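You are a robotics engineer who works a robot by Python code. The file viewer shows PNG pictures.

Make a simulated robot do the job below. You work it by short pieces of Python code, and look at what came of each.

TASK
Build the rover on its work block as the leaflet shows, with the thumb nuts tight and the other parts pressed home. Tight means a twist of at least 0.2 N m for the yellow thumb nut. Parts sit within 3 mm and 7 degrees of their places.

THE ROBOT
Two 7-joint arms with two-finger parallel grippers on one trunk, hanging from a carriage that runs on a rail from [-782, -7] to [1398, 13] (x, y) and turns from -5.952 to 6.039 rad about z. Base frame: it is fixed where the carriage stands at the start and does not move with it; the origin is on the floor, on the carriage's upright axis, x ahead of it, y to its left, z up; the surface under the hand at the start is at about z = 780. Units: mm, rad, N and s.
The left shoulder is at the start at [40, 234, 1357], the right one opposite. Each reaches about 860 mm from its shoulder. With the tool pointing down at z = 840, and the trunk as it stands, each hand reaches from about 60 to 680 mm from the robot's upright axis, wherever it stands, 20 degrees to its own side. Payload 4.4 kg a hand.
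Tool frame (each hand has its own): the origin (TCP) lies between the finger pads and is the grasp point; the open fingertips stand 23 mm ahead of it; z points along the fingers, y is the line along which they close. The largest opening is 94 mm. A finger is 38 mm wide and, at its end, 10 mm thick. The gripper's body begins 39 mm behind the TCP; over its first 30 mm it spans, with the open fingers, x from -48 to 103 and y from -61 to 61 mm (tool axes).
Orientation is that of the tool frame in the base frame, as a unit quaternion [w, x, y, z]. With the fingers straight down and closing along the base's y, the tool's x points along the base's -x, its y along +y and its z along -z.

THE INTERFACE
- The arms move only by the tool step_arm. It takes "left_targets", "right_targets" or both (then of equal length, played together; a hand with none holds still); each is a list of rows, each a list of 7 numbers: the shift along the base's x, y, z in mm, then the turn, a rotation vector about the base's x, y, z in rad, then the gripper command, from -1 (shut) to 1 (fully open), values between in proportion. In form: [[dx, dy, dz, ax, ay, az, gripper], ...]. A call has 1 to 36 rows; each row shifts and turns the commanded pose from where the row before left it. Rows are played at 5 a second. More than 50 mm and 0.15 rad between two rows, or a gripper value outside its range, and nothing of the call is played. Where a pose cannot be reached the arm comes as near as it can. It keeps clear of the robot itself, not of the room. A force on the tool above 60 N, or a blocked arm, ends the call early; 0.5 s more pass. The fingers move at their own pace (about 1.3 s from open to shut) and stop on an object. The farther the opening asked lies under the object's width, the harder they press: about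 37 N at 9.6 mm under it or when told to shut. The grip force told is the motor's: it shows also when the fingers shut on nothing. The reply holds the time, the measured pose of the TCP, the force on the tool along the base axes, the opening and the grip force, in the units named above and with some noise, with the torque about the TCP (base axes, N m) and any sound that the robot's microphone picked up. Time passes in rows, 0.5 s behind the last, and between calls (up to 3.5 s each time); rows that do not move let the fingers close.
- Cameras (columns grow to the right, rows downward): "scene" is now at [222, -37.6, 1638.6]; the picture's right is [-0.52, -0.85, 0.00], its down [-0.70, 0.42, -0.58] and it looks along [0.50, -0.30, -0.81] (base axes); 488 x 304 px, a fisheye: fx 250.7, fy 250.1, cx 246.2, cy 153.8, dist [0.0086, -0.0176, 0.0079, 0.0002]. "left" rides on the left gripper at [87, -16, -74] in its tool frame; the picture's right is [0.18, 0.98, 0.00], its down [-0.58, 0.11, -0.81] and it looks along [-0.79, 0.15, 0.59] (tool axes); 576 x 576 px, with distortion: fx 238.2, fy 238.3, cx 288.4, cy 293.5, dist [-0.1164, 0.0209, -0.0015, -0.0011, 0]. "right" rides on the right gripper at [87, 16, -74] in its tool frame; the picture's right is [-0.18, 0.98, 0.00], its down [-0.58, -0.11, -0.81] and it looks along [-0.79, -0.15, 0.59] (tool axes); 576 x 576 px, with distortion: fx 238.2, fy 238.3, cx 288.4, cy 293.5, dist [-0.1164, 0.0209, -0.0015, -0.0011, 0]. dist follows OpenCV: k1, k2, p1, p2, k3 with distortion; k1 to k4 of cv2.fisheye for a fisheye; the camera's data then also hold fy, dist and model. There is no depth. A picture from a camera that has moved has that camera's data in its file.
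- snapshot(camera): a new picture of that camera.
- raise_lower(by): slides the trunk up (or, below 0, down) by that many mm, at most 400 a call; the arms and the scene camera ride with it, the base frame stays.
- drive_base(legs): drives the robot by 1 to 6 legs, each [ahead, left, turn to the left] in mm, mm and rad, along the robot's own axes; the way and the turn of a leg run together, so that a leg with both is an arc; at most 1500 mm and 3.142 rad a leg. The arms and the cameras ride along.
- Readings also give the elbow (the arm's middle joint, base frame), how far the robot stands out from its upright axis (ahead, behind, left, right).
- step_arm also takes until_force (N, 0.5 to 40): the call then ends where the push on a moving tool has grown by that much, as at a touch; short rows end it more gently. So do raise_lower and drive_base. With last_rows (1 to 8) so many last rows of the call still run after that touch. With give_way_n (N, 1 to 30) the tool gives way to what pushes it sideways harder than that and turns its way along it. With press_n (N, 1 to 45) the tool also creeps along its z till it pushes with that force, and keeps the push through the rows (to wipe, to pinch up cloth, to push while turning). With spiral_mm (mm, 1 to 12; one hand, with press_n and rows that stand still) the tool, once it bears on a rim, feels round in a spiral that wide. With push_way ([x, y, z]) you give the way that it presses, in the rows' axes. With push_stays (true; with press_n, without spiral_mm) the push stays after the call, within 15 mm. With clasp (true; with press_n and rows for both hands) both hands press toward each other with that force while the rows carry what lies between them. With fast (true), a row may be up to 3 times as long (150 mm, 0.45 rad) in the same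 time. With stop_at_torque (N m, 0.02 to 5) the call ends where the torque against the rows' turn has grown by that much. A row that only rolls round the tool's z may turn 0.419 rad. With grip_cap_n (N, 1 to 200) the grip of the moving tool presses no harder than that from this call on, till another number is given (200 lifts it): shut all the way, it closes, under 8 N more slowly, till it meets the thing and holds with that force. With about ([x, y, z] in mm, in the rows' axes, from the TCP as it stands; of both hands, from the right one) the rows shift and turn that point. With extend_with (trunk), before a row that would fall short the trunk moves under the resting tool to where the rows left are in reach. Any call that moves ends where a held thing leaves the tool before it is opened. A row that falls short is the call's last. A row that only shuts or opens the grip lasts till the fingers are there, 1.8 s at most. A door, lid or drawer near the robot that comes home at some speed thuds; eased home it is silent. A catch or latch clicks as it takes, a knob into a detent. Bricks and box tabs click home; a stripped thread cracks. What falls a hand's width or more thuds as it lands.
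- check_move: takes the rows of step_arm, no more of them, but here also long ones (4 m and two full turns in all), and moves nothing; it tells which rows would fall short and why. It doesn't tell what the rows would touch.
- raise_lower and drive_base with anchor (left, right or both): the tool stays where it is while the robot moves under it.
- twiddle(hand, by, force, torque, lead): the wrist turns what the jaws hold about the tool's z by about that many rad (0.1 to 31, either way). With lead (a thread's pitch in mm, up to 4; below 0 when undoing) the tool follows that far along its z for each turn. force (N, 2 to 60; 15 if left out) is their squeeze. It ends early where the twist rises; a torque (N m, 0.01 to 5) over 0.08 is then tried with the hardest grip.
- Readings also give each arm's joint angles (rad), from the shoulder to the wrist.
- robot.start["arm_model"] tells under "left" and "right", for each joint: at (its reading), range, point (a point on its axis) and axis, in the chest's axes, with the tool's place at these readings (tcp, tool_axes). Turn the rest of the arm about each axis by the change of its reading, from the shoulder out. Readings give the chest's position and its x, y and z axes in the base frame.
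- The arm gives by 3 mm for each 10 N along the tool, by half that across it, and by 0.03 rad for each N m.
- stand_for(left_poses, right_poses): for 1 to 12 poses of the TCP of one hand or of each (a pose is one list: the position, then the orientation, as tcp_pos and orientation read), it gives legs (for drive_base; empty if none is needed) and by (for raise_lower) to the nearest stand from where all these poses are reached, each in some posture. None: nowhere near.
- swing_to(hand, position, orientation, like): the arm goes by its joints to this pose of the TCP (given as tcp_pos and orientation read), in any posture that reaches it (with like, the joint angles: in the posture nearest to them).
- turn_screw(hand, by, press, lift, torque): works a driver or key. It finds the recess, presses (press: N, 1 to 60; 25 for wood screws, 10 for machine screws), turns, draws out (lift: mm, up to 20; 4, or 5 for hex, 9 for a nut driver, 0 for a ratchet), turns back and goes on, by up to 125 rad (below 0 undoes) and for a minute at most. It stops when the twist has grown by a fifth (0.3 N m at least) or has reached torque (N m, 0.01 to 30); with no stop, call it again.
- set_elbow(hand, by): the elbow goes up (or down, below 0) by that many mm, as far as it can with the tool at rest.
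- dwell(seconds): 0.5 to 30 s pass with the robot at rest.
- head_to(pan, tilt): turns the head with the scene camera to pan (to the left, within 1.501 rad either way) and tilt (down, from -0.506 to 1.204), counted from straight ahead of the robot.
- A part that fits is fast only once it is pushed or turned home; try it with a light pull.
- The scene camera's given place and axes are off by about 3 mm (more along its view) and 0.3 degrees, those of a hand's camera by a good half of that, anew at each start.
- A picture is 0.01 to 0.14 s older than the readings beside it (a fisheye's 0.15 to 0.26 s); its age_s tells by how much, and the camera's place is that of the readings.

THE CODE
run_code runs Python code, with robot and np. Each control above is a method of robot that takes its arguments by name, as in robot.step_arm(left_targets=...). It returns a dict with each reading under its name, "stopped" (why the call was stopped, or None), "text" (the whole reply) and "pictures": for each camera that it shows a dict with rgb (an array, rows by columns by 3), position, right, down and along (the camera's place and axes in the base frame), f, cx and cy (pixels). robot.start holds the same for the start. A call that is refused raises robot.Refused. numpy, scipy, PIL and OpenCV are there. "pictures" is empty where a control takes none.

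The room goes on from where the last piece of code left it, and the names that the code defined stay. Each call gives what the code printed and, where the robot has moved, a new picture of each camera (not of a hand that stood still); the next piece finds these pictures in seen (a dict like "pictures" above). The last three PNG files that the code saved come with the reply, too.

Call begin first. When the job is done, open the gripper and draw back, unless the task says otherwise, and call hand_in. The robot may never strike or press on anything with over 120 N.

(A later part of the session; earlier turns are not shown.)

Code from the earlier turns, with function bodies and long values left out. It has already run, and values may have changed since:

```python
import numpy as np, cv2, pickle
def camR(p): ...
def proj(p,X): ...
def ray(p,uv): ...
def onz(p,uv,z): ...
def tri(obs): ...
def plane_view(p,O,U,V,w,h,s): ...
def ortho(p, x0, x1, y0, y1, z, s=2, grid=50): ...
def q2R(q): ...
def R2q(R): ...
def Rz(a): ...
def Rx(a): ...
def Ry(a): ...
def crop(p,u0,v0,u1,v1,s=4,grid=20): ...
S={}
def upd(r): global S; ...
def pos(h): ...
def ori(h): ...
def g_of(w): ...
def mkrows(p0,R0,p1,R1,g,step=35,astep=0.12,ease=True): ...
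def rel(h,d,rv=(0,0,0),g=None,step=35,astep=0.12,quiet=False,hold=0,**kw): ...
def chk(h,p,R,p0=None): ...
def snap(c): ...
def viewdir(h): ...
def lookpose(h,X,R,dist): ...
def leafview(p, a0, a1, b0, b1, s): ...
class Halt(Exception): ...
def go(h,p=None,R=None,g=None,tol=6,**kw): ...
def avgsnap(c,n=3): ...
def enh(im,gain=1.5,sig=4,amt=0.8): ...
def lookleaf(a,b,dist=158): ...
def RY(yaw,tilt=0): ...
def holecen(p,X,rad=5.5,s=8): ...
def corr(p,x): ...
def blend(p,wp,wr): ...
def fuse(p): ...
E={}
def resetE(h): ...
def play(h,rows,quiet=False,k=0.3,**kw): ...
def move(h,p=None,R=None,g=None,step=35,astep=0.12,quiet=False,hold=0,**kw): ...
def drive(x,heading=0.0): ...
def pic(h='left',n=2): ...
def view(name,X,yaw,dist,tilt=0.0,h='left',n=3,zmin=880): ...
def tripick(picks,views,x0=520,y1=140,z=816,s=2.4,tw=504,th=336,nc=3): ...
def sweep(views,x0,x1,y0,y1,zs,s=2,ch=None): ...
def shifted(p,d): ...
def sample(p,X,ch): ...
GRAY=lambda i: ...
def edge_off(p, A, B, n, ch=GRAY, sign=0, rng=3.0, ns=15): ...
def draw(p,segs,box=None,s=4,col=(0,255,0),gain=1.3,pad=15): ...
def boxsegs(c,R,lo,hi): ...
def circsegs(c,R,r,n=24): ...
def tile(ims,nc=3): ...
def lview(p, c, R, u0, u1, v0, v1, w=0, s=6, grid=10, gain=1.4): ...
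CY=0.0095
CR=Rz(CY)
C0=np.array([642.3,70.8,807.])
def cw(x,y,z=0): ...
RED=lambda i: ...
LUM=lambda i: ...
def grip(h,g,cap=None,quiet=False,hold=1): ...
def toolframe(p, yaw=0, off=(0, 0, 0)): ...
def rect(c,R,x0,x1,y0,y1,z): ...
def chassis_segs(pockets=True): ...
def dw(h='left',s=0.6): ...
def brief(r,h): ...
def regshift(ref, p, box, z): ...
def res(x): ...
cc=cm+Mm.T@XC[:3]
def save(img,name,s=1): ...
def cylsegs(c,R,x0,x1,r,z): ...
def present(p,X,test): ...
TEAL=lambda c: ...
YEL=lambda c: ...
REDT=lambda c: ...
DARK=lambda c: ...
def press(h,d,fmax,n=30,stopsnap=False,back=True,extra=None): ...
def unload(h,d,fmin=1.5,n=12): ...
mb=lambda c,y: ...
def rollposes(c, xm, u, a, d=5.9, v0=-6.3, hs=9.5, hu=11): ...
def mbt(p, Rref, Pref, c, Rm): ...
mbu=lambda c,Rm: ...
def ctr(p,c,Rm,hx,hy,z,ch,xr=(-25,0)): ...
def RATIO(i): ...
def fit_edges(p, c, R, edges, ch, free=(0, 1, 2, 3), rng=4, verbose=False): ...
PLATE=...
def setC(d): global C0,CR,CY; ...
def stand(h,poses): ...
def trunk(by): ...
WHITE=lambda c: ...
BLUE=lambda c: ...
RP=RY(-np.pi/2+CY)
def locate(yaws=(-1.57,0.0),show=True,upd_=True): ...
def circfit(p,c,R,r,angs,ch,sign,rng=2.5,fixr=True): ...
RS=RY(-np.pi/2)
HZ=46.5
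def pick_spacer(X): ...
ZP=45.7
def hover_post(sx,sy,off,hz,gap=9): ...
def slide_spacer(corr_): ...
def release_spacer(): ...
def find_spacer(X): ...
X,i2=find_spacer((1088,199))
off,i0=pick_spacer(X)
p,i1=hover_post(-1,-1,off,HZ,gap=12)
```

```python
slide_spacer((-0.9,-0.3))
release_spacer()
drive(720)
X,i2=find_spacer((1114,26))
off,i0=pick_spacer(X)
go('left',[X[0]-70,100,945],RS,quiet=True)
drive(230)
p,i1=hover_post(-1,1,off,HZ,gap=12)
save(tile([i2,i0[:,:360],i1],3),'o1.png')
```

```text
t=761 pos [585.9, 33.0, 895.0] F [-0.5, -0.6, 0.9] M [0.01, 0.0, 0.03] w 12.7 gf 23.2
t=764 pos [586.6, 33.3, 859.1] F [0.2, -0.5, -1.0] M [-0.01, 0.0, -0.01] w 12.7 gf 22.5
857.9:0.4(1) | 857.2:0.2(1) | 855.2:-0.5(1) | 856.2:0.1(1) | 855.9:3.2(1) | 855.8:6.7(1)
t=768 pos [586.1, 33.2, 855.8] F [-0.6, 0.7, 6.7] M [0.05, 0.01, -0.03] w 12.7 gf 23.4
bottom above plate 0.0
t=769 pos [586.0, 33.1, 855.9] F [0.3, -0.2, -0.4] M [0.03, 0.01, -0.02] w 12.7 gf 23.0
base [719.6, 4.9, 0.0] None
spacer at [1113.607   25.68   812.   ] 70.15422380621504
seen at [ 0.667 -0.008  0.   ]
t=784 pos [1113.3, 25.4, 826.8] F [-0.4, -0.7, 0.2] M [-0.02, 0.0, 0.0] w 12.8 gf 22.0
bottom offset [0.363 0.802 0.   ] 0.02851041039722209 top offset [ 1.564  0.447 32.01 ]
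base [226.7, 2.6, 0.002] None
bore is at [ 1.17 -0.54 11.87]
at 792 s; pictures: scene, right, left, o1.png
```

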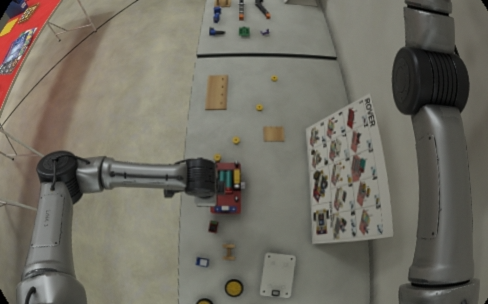

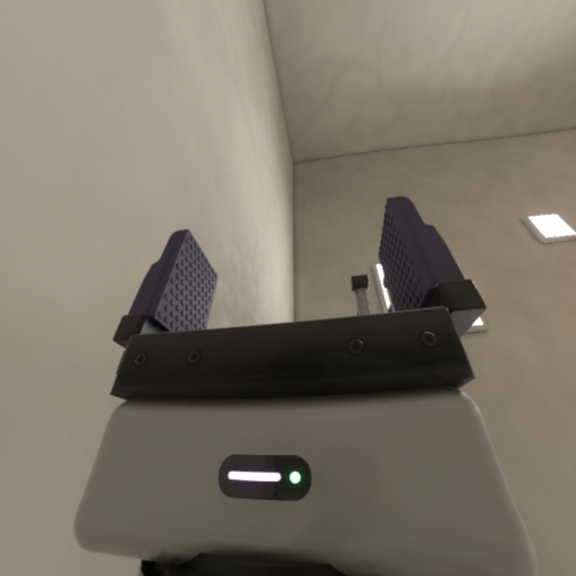

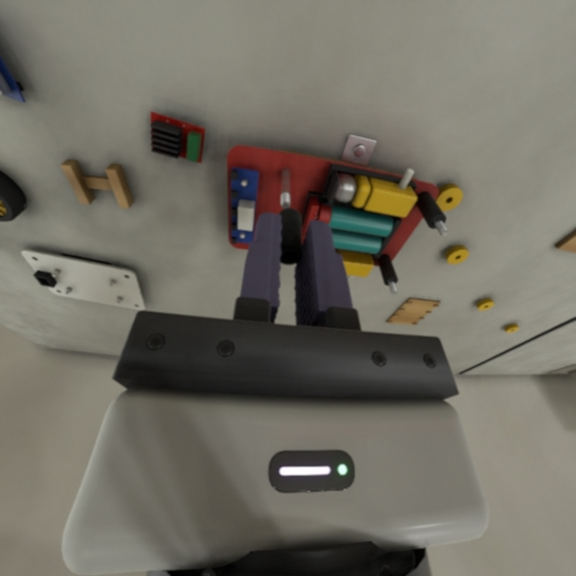

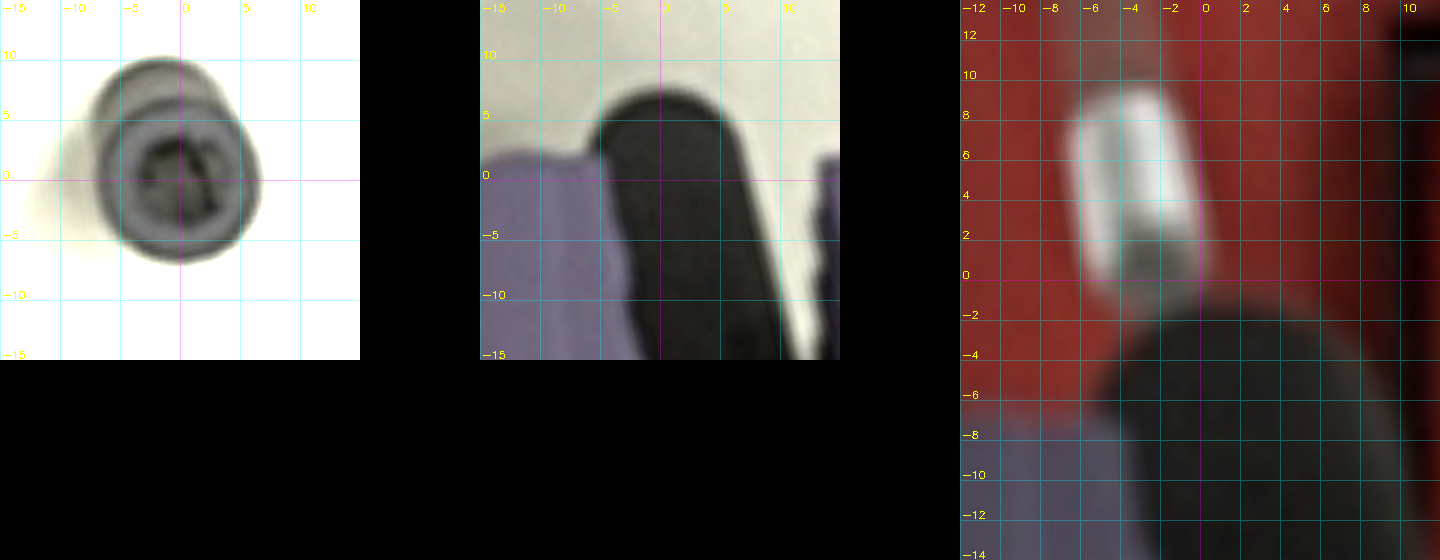

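```python
slide_spacer((-2.2,0.2))
release_spacer()
grip('left',1,quiet=True)
ps=[view('c',cw(0,0,46),y,dist,0.29,zmin=920) for y,dist in[(-1.57,190),(0,215),(-3.0,215)]]
for p in ps: fit_edges(p,C0,CR,PLATE[:5]+[PLATE[i] for i in(5,7,8,10)],RATIO,verbose=True)
save(tile([lview(p,cw(59*sx,37*sy),CR,-8,8,-8,8,ZP,14,2,1.4) for p in ps for sx,sy in[(-1,1),(-1,-1),(1,1),(1,-1)]],4),'o1.png')
go('left',[560,40,980],RY(-1.57),quiet=True)
drive(-20)
D0=np.array([338.5,-99.5,780.]); Dy=-0.141
DV=[view('d%d'%i,D0+Rz(Dy)@np.array(o),yaw,dist,tilt,zmin=860) for i,(o,yaw,dist,tilt) in enumerate([((0,0,10),Dy-np.pi/2,200,0.25),((-30,0,10),Dy-np.pi/2,190,-0.6),((-30,0,10),Dy,210,-0.5),((-30,0,10),Dy,190,0.2)])]
save(lview(DV[0],D0,Rz(Dy),-85,85,-60,60,10,8,10,1.2),'o2.png'); print(Rz(-Dy)@(DV[0]['position']-D0))
save(tile([enh(crop(p,170,30,470,230,2.8,0),1.3) for p in DV[1:3]],2),'o3.png')
```

```text
t=796 pos [586.4, 106.8, 896.9] F [-0.8, -0.2, 0.0] M [0.01, -0.02, -0.01] w 12.8 gf 22.5
t=800 pos [585.2, 106.0, 858.6] F [0.7, 0.9, 0.8] M [0.03, -0.04, 0.01] w 12.8 gf 22.8
857.5:-0.3(0) | 855.0:-0.2(1) | 854.7:1.8(1) | 854.7:2.8(1) | 854.6:5.8(0)
t=803 pos [585.4, 105.7, 854.6] F [0.1, 0.1, 5.8] M [0.05, 0.03, -0.03] w 12.8 gf 22.4
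bottom above plate -1.1999999999999318
t=805 pos [585.3, 105.7, 854.7] F [0.2, 0.4, 0.0] M [0.01, 0.04, 0.04] w 12.8 gf 22.1
  fit [ 0.03 -0.08 -1.02] yaw 0.0013 res [ 0.1  0.  -0.1  0.2 -0.4  0.1 -0.   0.1 -0. ]
  fit [-0.85 -0.42 -3.27] yaw -0.0046 res [ 0.1 -0.1  0.1 -0.1  0. ]
  fit [-0.3   0.43 -2.12] yaw 0.0051 res [-0.1  0.  -0.2 -0.  -0.2  0.2  0.2  0.6  0.2]
base [-15.3, -2.2, 0.006] None
[-10.972  11.129 209.099]
at 838 s; pictures: scene, right, left, o1.png, o2.png, o3.png
```

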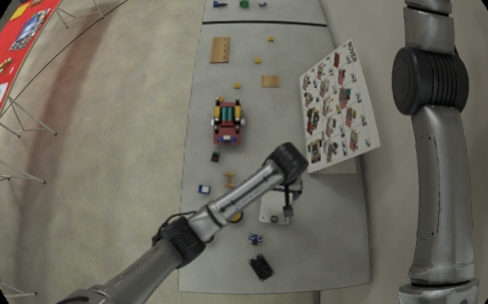

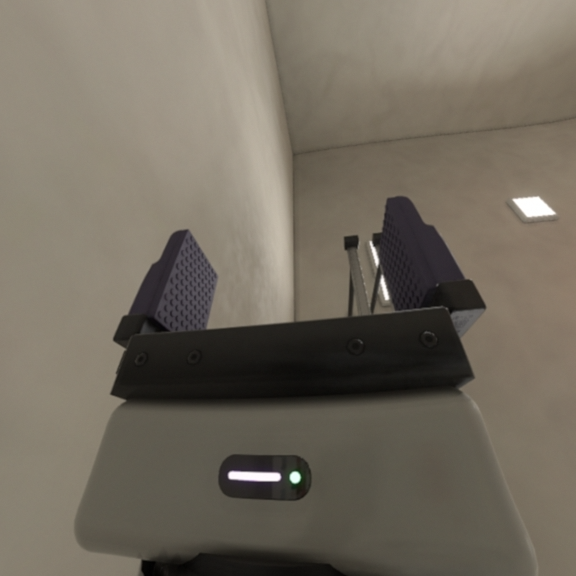

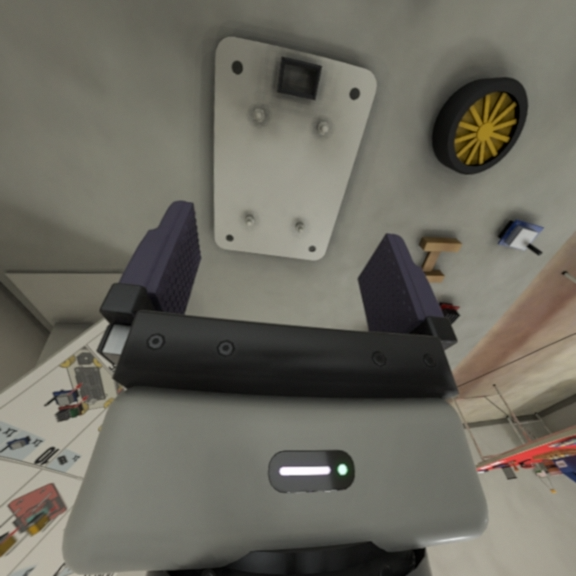

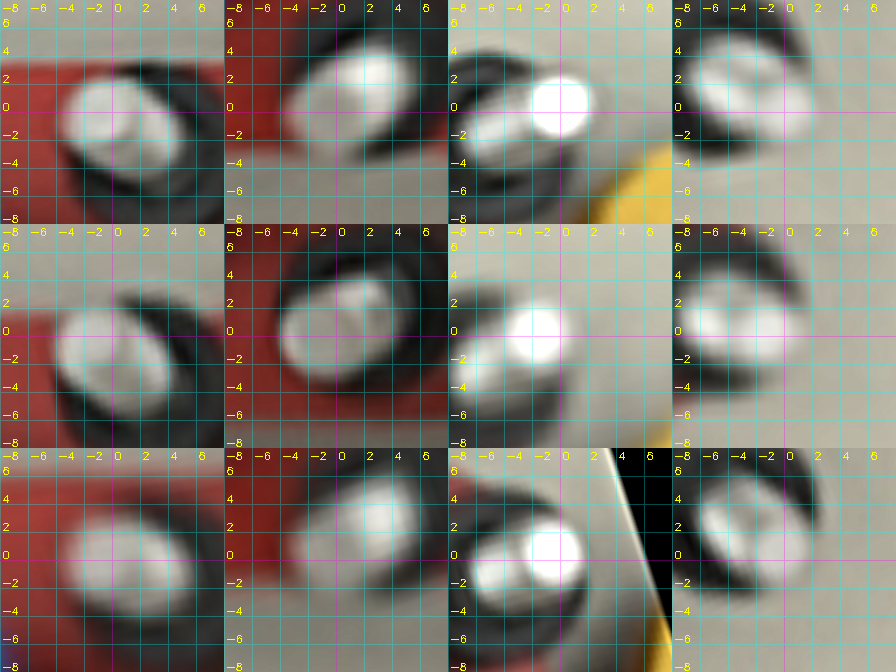

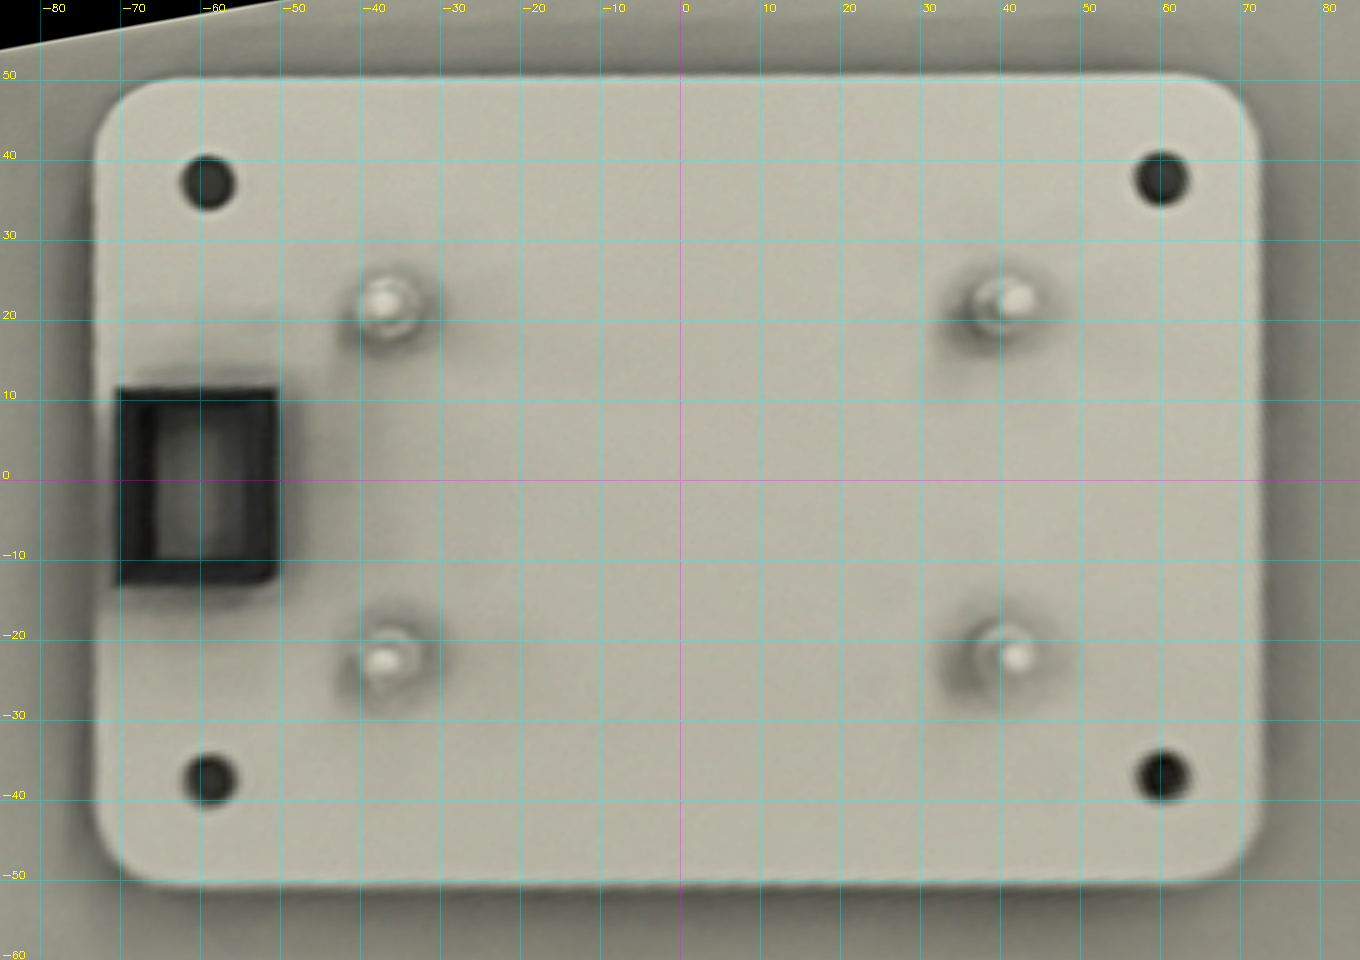

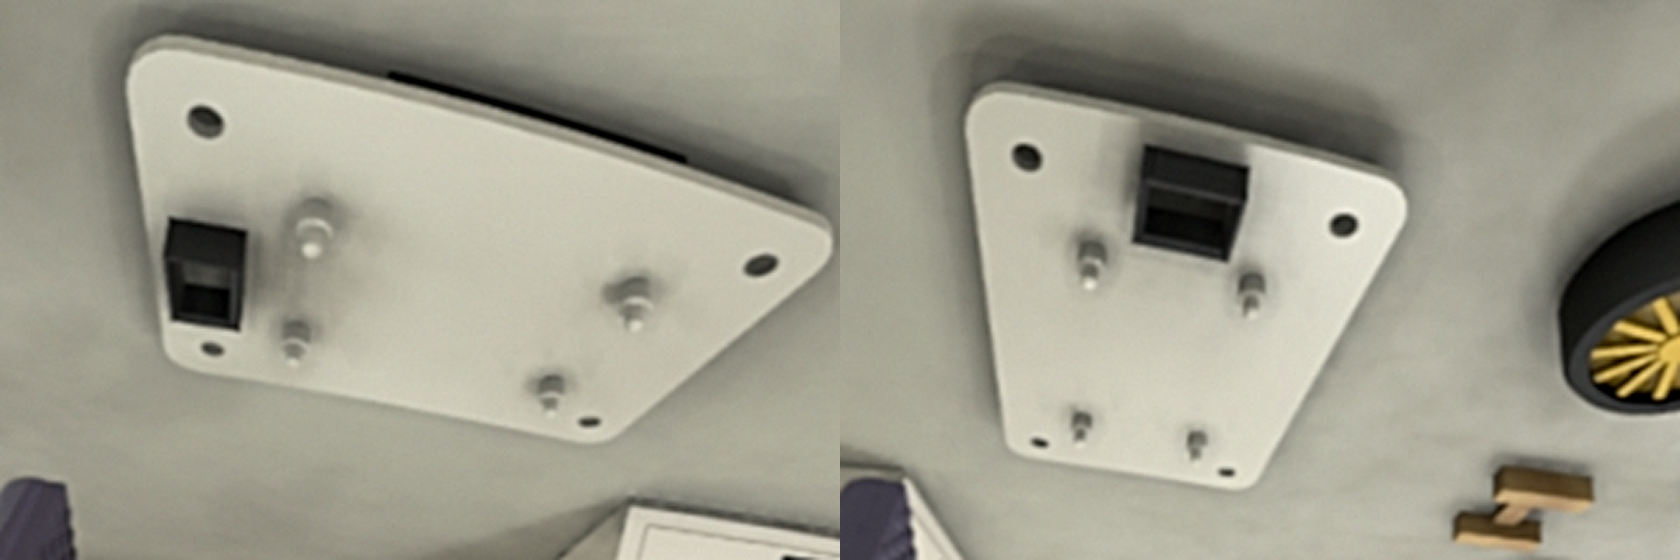

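```python
setC([-0.8,0.2,0,0.0])
DR=Rz(Dy)
HOL=np.array([[-59,37],[-59,-37],[59,37],[59,-37.]])
for k,hh in enumerate(HOL):
    obs=[]
    for p in DV:
        X=D0+DR@np.r_[hh,12]; uv=proj(p,X)
        if uv.min()<8 or uv.max()>568: continue
        c,_=holecen(p,X); obs.append((p,proj(p,c)))
    X,e=tri(obs); print(DR.T@(X-D0),e)
save(tile([lview(p,D0,DR,-80,-25,-30,30,21.5,7,5,1.6) for p in DV],4),'o1.png')
print([np.round(DR.T@(p['position']-D0)) for p in DV])
```

```text
chassis [644.201  71.416 809.3  ] yaw 0.0123 from start [1.901 0.616]
[-58.631  36.905  11.893] [0.08, 0.24, 0.32, 0.41]
[-58.371 -37.021  12.015] [0.09, 0.32, 0.29, 0.46]
[59.282 37.349 11.952] [0.16, 0.36, 0.36, 0.55]
[ 59.526 -36.626  12.071] [0.09, 0.43, 0.32, 0.53]
[array([-11.,  11., 209.]), array([-41., 148., 127.]), array([-179.,  -12.,  155.]), array([-49., -11., 198.])]
at 838 s; pictures: o1.png
```

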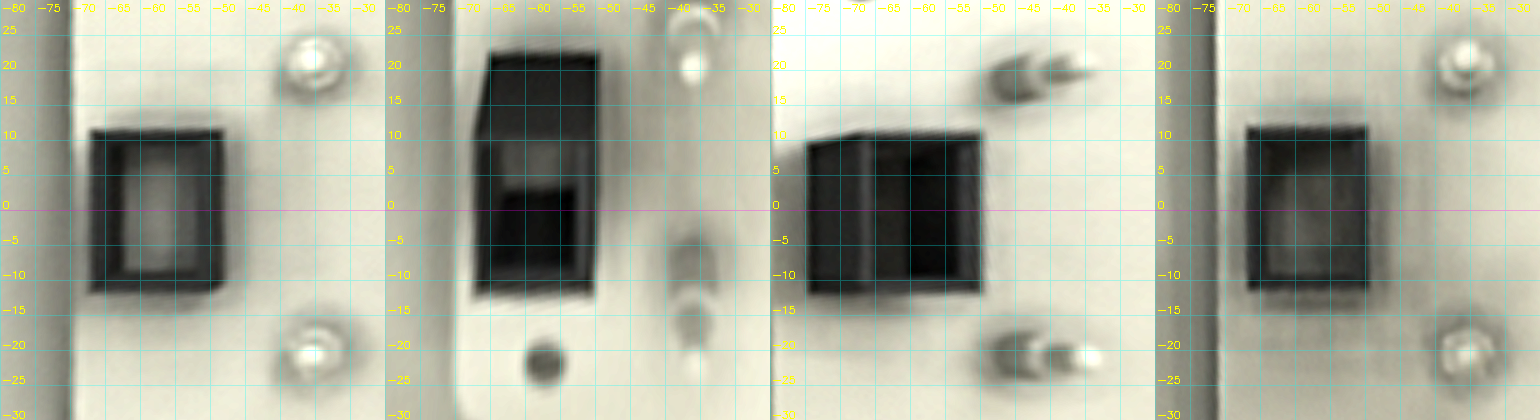

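```python
D0=D0+DR@np.array([0.45,0.15,0]); Dy+=0.0035; DR=Rz(Dy)
G=D0+DR@np.array([-62.5,0,0]); R=RY(Dy)
go('left',[G[0],G[1],870],R,g=g_of(34),quiet=True,hold=3)
go('left',[G[0],G[1],832],R,step=10,hold=1,quiet=True)
p=pic(); print([np.round(DR.T@(holecen(p,D0+DR@np.r_[hh,12])[0]-D0),1) for hh in HOL[:2]])
present(p,D0+DR@[-67.7,0,17],lambda c:c.max()<60)
go('left',[G[0],G[1],816.7],R,step=4,until_force=4)
grip('left',-1,cap=200); assert 19<S['left_width']<26
pa=pic()
rel('left',[0,0,20],step=4,hold=2)
pb=pic()
rel('left',[0,0,20],step=6,hold=5)
pc=pic()
def deckframe(p):
    R=p['R']@np.diag([-1,1,-1.]); return p['tcp']+R@np.array([62.5,0,-24.7]),R
def decksegs(c,R): 
    o=rect(c,R,-72,72,-50,50,0)
    for hh in HOL: o+=circsegs(c+R@np.r_[hh,0],R,3.5,12)
    return o
save(tile([draw(q,decksegs(*deckframe(q)),s=3,box=[140,170,440,340]) for q in(pa,pb,pc)],2),'o1.png')
```

```text
[array([-54.8,  29.3,  12. ]), array([-59.3, -35.6,  12. ])]
t=843 pos [276.8, -89.9, 816.1] F [-0.5, 0.3, -0.2] M [0.01, 0.01, 0.0] w 34.6 gf 0.0
t=844 pos [276.7, -89.9, 816.0] F [-1.0, -0.2, -0.9] M [0.0, -0.04, -0.04] w 22.2 gf 37.2
t=845 pos [278.3, -91.3, 837.7] F [0.2, -0.5, -0.3] M [0.0, 0.08, 0.0] w 22.2 gf 37.1
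t=847 pos [277.7, -90.6, 856.8] F [-0.1, -0.8, -1.0] M [0.0, 0.08, 0.08] w 22.2 gf 36.3
at 847 s; pictures: scene, left, o1.png
```

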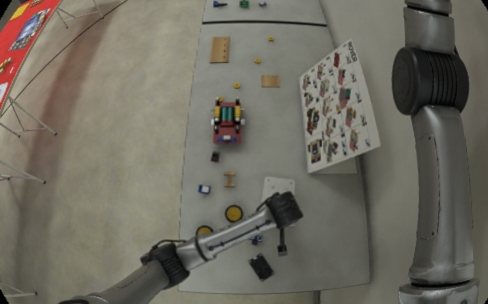

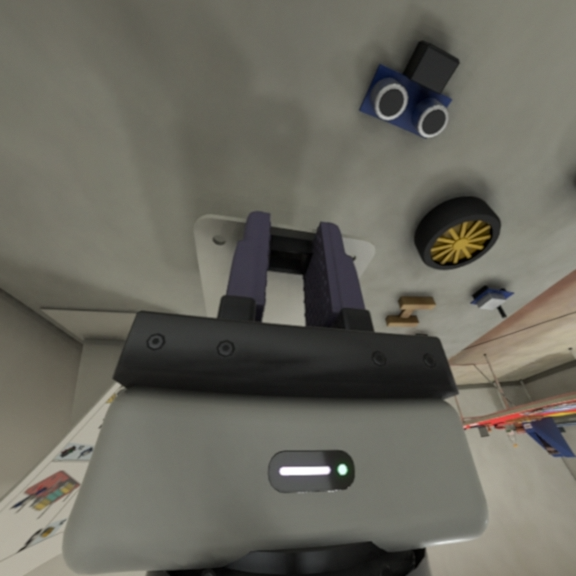

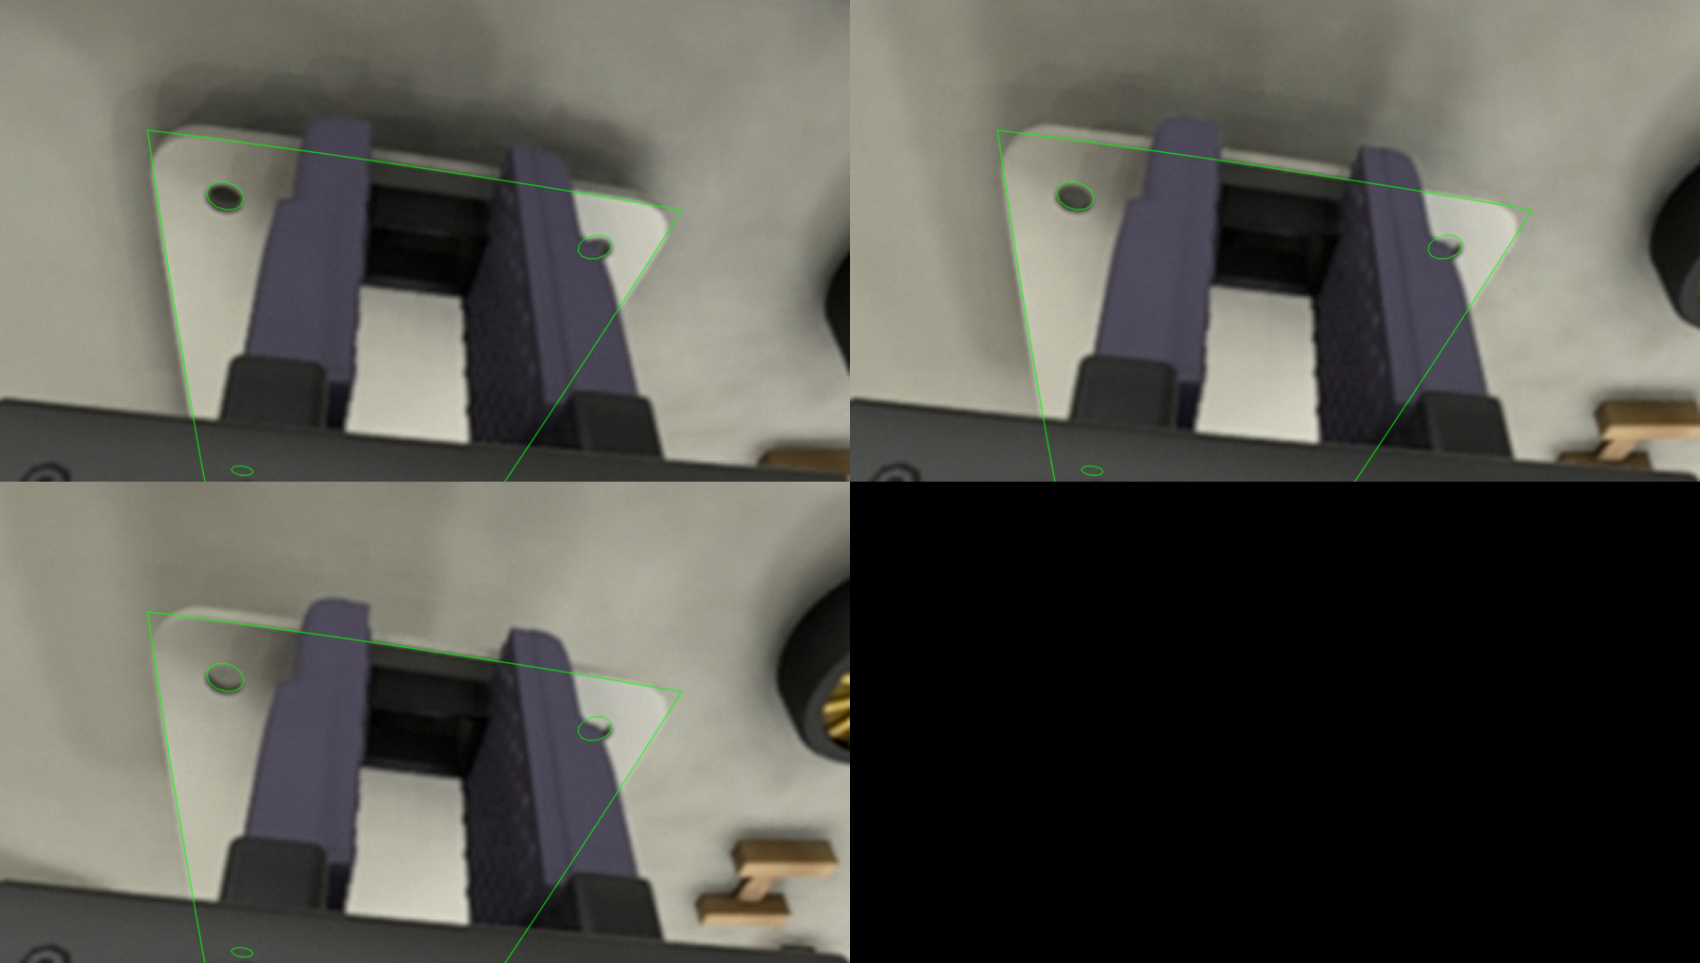

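```python
RQ=RY(CY)
go('left',[300,-40,935],RQ,quiet=True,step=25)
go('left',[330,70,935],RQ,quiet=True,step=25)
drive(190)
t=cw(-62.5,0)
go('left',[t[0],t[1],935],RQ,quiet=True,step=25)
ims=[]
for z in (915,900):
    go('left',[t[0],t[1],z],RQ,step=10,hold=2,quiet=True)
    p=pic(); c,Rd=deckframe(p); print('deck centre in chassis frame',CR.T@(c-C0),'yaw',np.arctan2(Rd[1,0],Rd[0,0])-CY, 'tilt',Rd[2,:2])
    fit_edges(p,C0,CR,[(-104,y0,-104,y1,-3,-1,0,-1) for y0,y1 in[(-38,-15),(-12,12),(15,38)]]+[(a,50*s_,b,50*s_,0,0,s_,-1) for s_ in(1,-1) for a,b in[(-92,-80),(-80,-68)]],RATIO,verbose=True)
    ims+=[lview(p,cw(-59,37*sy),CR,-14,10,-10,10,ZP,16,2,1.5) for sy in(1,-1)]
ims+=[lview(p,c+Rd@[-59,37*sy,0],Rd,-14,10,-10,10,0,16,2,1.5) for sy in(1,-1)]
save(tile(ims,4),'o1.png')
save(draw(p,decksegs(c,Rd)+chassis_segs(False),s=4,box=[170,100,420,330]),'o2.png')
```

```text
base [183.3, 5.0, 0.005] None
deck centre in chassis frame [-0.406  1.01  80.218] yaw 0.005127773331951833 tilt [ 0.001 -0.005]
  fit [ 2.27 -0.35 -0.78] yaw -0.0002 res [-0.1  0.1 -0.   0.  -0.  -0.   0. ]
deck centre in chassis frame [-0.876  0.681 64.508] yaw 0.0050115402306390965 tilt [ 0.001 -0.004]
  fit [ 1.64  0.23 -1.22] yaw 0.0014 res [-0.1  0.1 -0.   0.  -0.  -0.   0. ]
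at 856 s; pictures: scene, right, left, o1.png, o2.png
```

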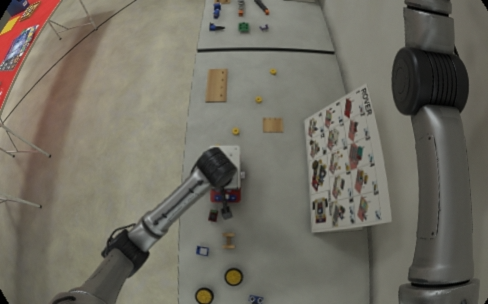

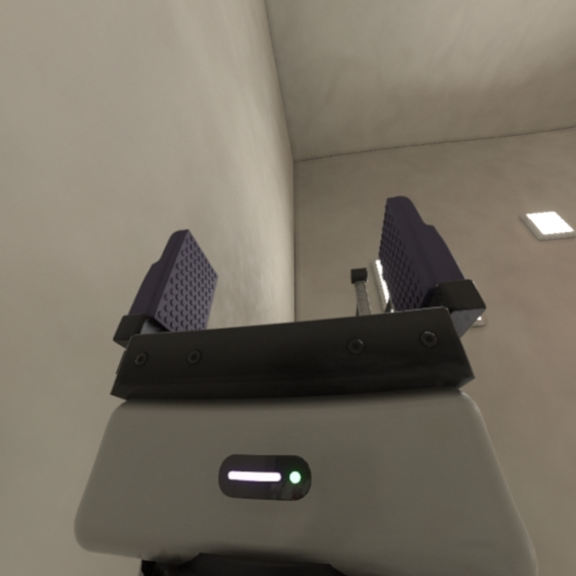

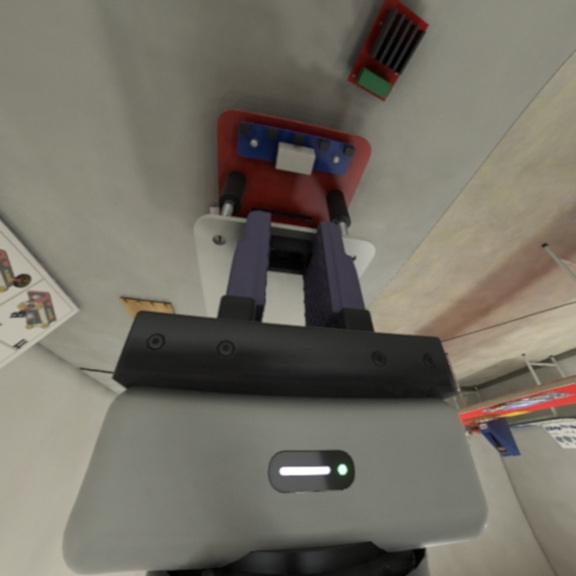

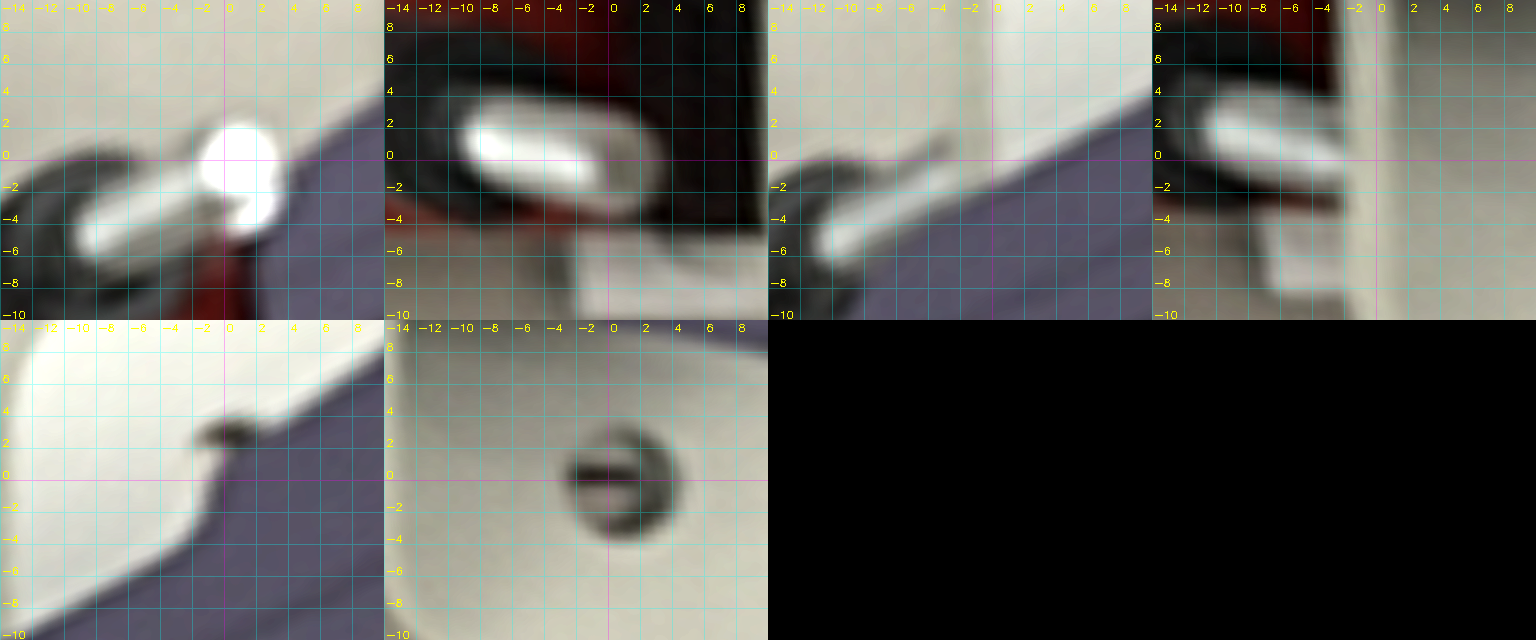

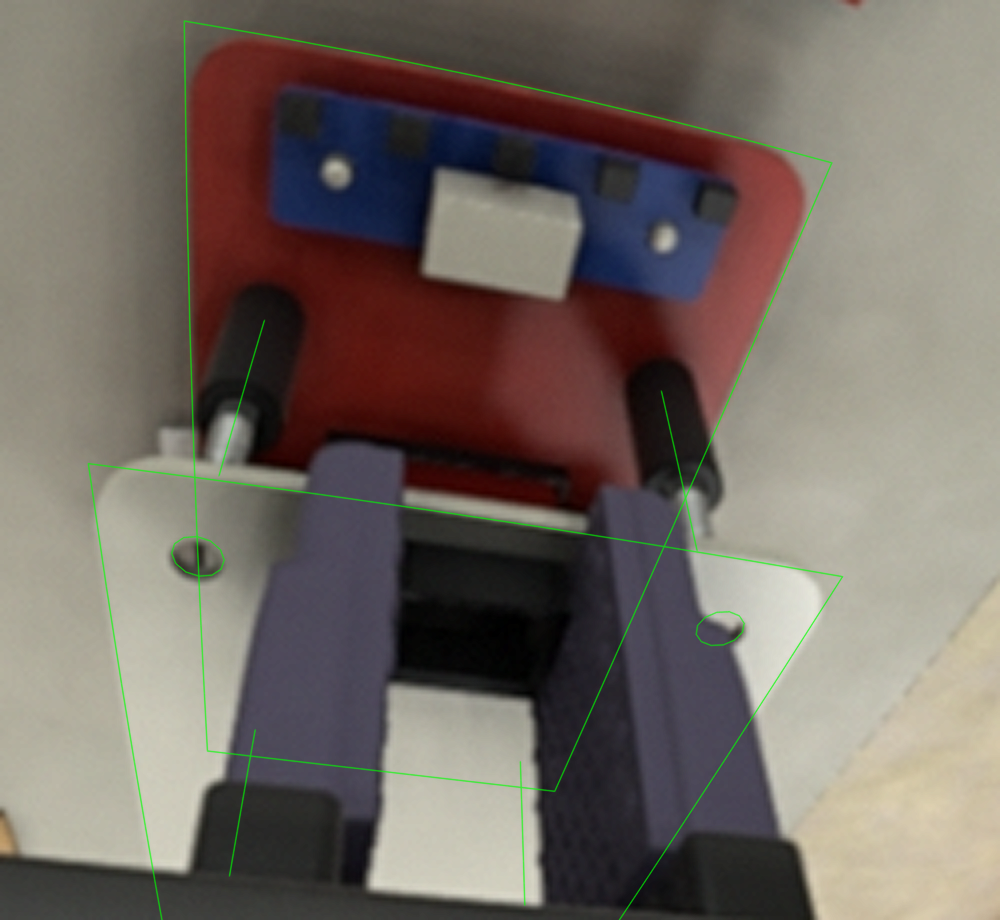

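```python
for q in (pa,p):
    c,Rd=deckframe(q)
    print([round(edge_off(q,c+Rd@[x0,-50,0],c+Rd@[x0+12,-50,0],-Rd[:,1],GRAY,0,3)[0],2) for x0 in(-60,-40,-20,0,20)])
rel('left',[0.4,-0.7,0],rv=(0,0,-0.005),quiet=True)
rel('left',[0,0,-12],step=4,until_force=2.5,hold=2)
for i in range(22):
    r=rel('left',[0,0,-1.0],hold=2,quiet=True)
    print('underside %.1f'%(pos('left')[2]-27.7-C0[2]),r['left_wrist_force'],r['left_moment'],[l for l in r['text'].split('\n') if 'heard' in l])
    if r['left_wrist_force'][2]>2.0 or abs(r['left_moment'][1])>0.2: break
p=pic(); c,Rd=deckframe(p)
save(draw(p,decksegs(c,Rd)+chassis_segs(False),s=4,box=[170,130,420,330]),'o2.png')
```

```text
[0.42, 0.53, 0.59, 0.66, 0.77]
[0.33, 0.44, 0.48, 0.52, 0.81]
t=858 pos [581.8, 69.4, 886.3] F [-0.7, 0.2, -0.7] M [0.03, 0.07, 0.01] w 22.2 gf 36.9
underside 48.7 [0.5, -0.6, -1.2] [-0.02, 0.02, 0.03] []
underside 49.0 [0.4, 0.0, -1.2] [0.01, 0.05, 0.01] []
underside 46.9 [-0.2, 0.2, -1.3] [0.01, 0.03, 0.01] []
underside 46.6 [-0.4, 0.4, 0.0] [0.0, 0.06, -0.01] []
underside 45.1 [0.0, -0.3, -1.0] [-0.01, 0.04, -0.01] []
underside 42.9 [1.7, 0.7, -0.3] [-0.01, 0.01, 0.02] []
underside 43.0 [0.5, 0.6, -0.1] [-0.02, 0.06, -0.01] []
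underside 41.9 [-0.4, 0.0, -0.1] [0.01, 0.08, 0.0] []
underside 40.3 [0.5, 0.1, -0.8] [-0.01, 0.05, -0.01] []
underside 39.9 [0.2, 1.3, -0.8] [-0.03, 0.08, 0.01] []
underside 39.5 [-0.8, 1.0, -1.8] [-0.02, 0.05, 0.0] []
underside 37.6 [0.6, 1.1, -0.8] [0.01, 0.07, 0.02] []
underside 35.2 [0.6, 0.1, -0.6] [-0.02, 0.04, 0.07] []
underside 35.3 [0.7, -0.1, -0.9] [0.01, 0.02, 0.03] []
underside 35.4 [-0.6, 0.0, -0.4] [0.03, 0.05, 0.01] []
underside 34.2 [0.5, 0.8, -0.8] [-0.01, -0.02, 0.0] []
underside 33.8 [0.1, 0.3, 1.2] [-0.07, -0.15, 0.02] []
underside 33.6 [0.2, 0.7, 2.3] [-0.08, -0.28, 0.02] []
at 871 s; pictures: scene, left, o2.png
```

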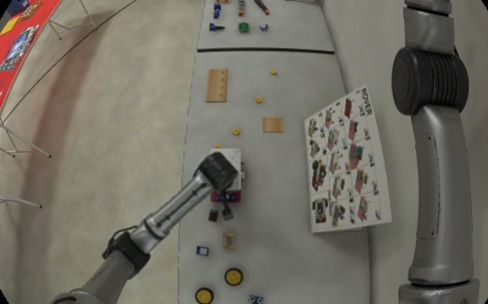

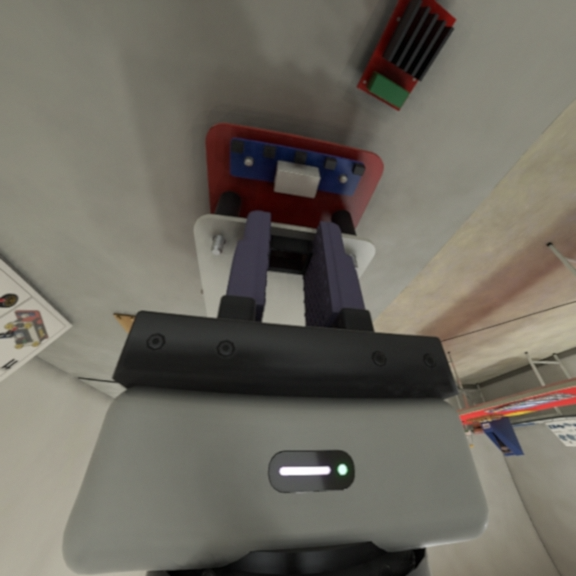

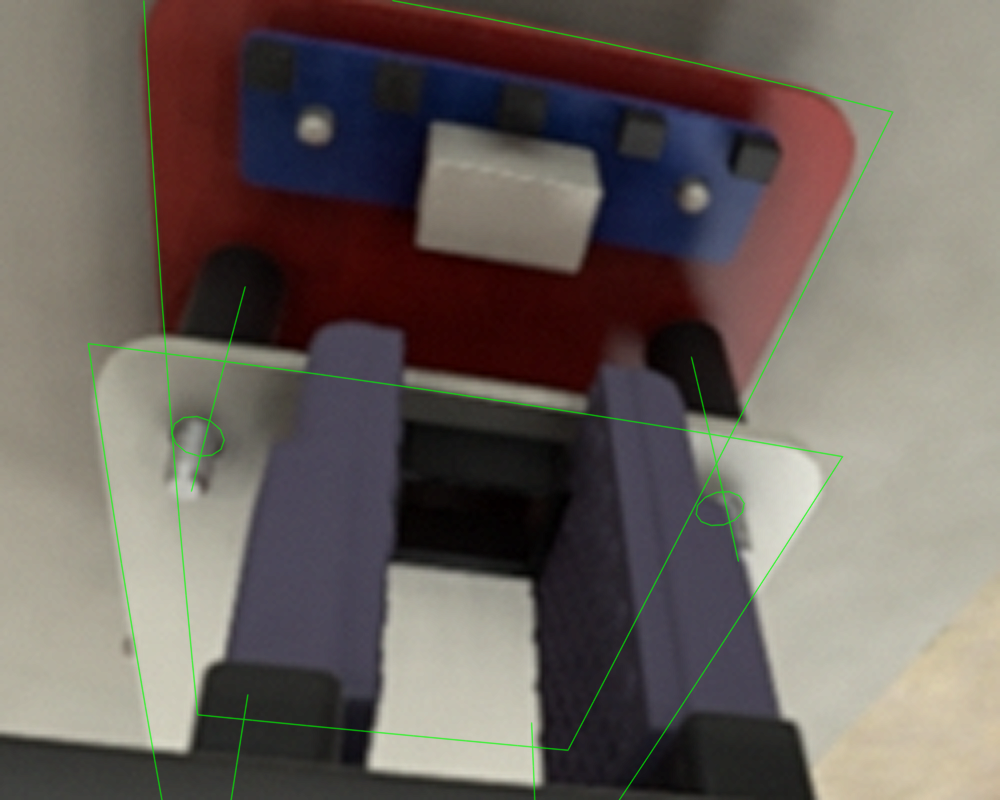

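```python
grip('left',g_of(30))
rel('left',[0,0,45],step=8,quiet=True); resetE('left')
t=cw(2,0)
go('left',[t[0],t[1],915],RP,g=-1,quiet=True,hold=3)
grip('left',-1,cap=15,quiet=True)
go('left',[t[0],t[1],873],RP,step=8,quiet=True,until_force=3)
press('left',[0,0,-1.0],9,n=12); print('deck top',pos('left')[2]-23-C0[2])
rel('left',[0,0,50],step=10,quiet=True); resetE('left')
grip('left',1,quiet=True)
ps=[view('c',cw(0,0,35),y,dist,0.29,zmin=920) for y,dist in[(-1.57,200),(0,225)]]
DECK=[(-72.3,y0,-72.3,y1,35,-1,0,-1) for y0,y1 in[(-38,-18),(18,38)]]+[(72.3,y0,72.3,y1,35,1,0,-1) for y0,y1 in[(-35,-5),(5,25)]]+[(a,50*s,b,50*s,35,0,s,-1) for s in(1,-1) for a,b in[(-50,-25),(38,55)]]
for p in ps: fit_edges(p,C0,CR,DECK,GRAY,verbose=True); fit_edges(p,C0,CR,PLATE[:3]+[PLATE[5],PLATE[8]],RATIO,verbose=True)
save(lview(ps[0],C0,CR,-110,80,-65,65,35,8,10,1.2),'o1.png')
```

```text
t=872 pos [581.7, 70.9, 869.6] F [-0.6, -1.2, 1.3] M [0.01, -0.01, 0.0] w 29.6 gf 0.0
872.2:-0.7(1) | 869.9:0.2(1) | 869.5:0.5(0) | 869.2:1.8(1) | 869.1:3.0(1) | 869.0:5.7(1) | 869.0:8.2(2) | 868.4:11.6(4)
t=886 pos [645.9, 71.4, 868.4] F [-3.5, 1.4, 11.6] M [0.02, 0.03, 0.0] w 0.2 gf 28.8
deck top 36.10000000000002
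  fit [ 0.04 -0.67  1.23] yaw -0.0038 res [-0.   0.   0.  -0.   0.2 -0.5  0.2 -0.2]
  fit [ 0.24  0.23 -2.69] yaw 0.0061 res [-0.  0. -0. -0. -0.]
  fit [ 0.64 -1.64  1.69] yaw -0.0036 res [ 0.1  0.   0.   0.1 -0.6  0.1 -0.2]
  fit [ 0.   -0.44 -0.1 ] yaw 0.0152 res [-0.]
at 894 s; pictures: scene, left, o1.png
```

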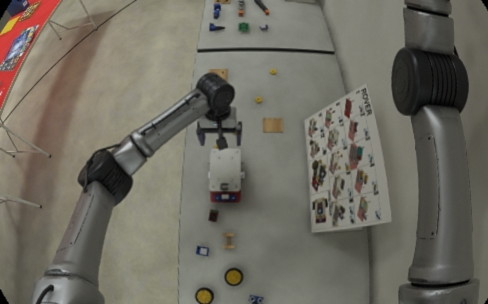

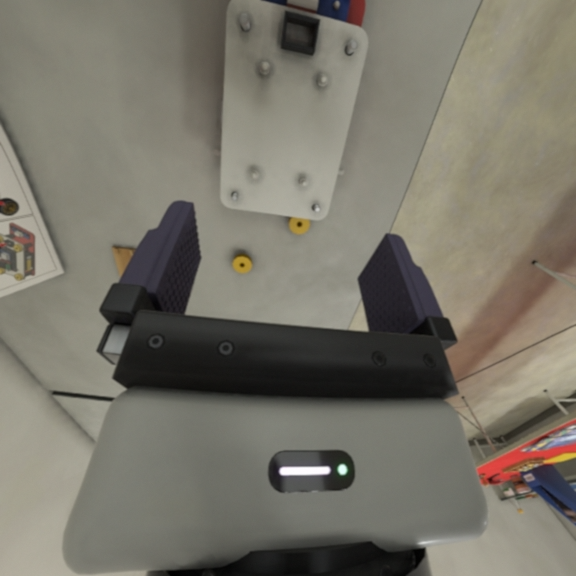

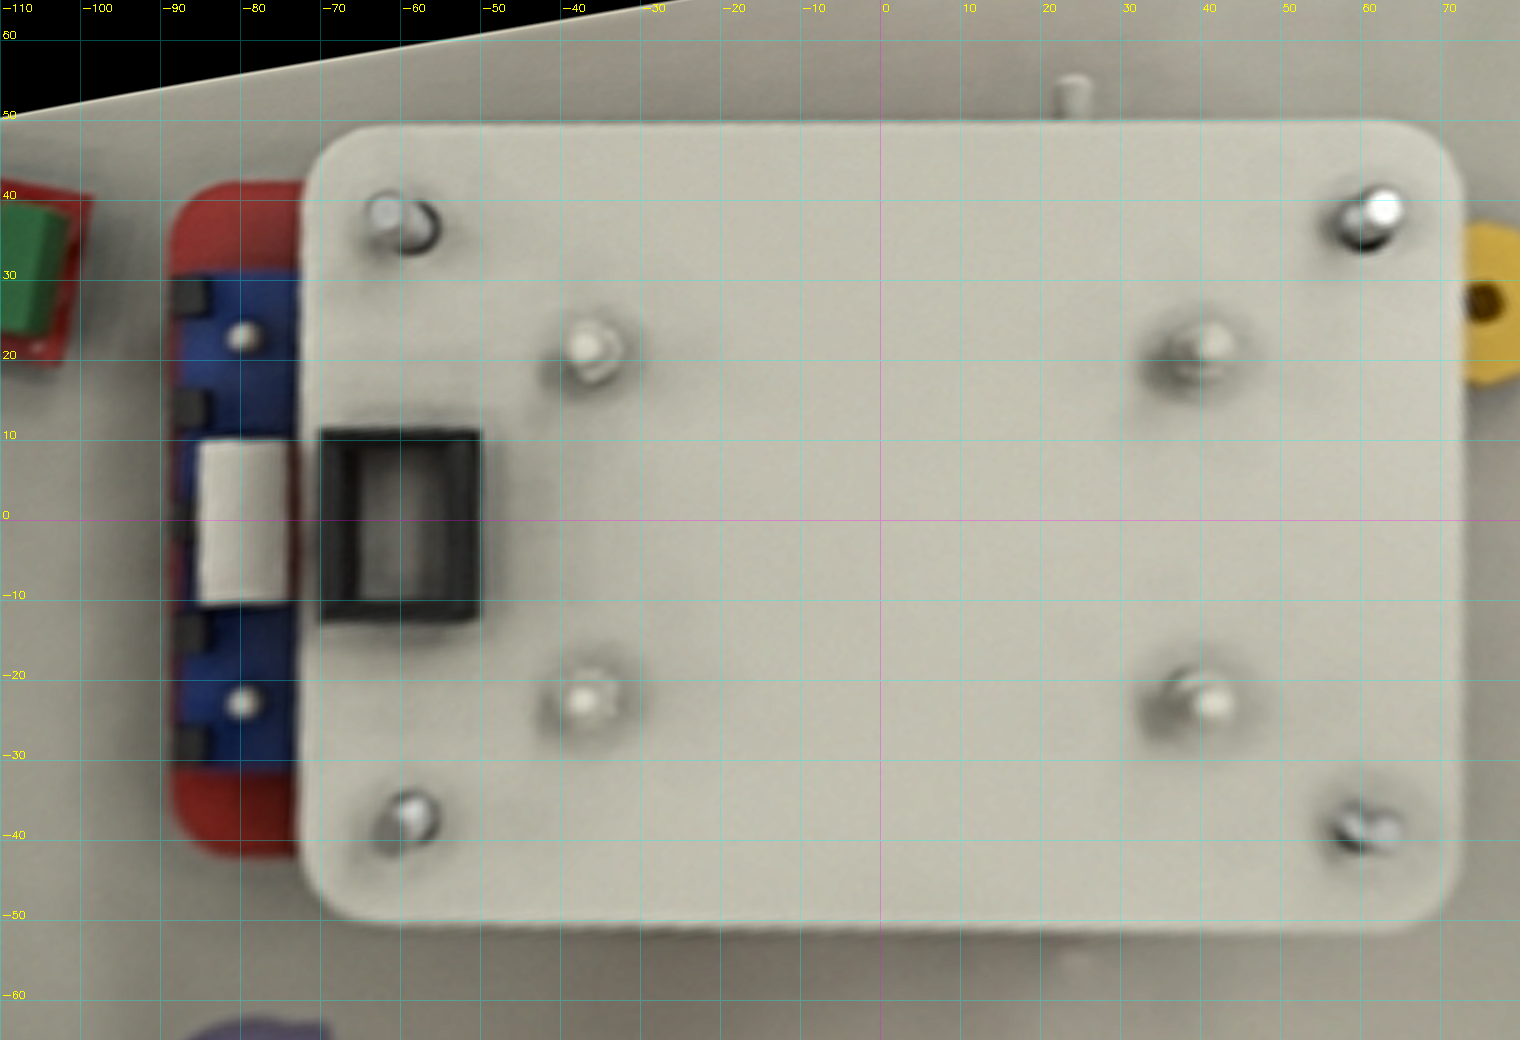

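```python
def campose(cam,R): return np.asarray(cam,float)-R@cc
R=RY(-np.pi/2,-0.75); pt=campose(cw(-10,215,70),R); print(pt)
go('left',[pt[0],pt[1],960],RY(-np.pi/2,-0.3),quiet=True)
go('left',pt,R,hold=2,quiet=True); print(S['left_elbow'])
p=pic(n=3)
RSIDE=CR@np.array([[-1,0,0],[0,0,1],[0,1,0.]])  # right=-x, up=z, normal=+y
save(lview(p,C0,RSIDE,-85,110,-32,55,43,8,5,1.6),'o1.png')
```

```text
[647.78  173.302 884.177]
[400.2, 465.4, 1111.4]
at 899 s; pictures: scene, left, o1.png
```

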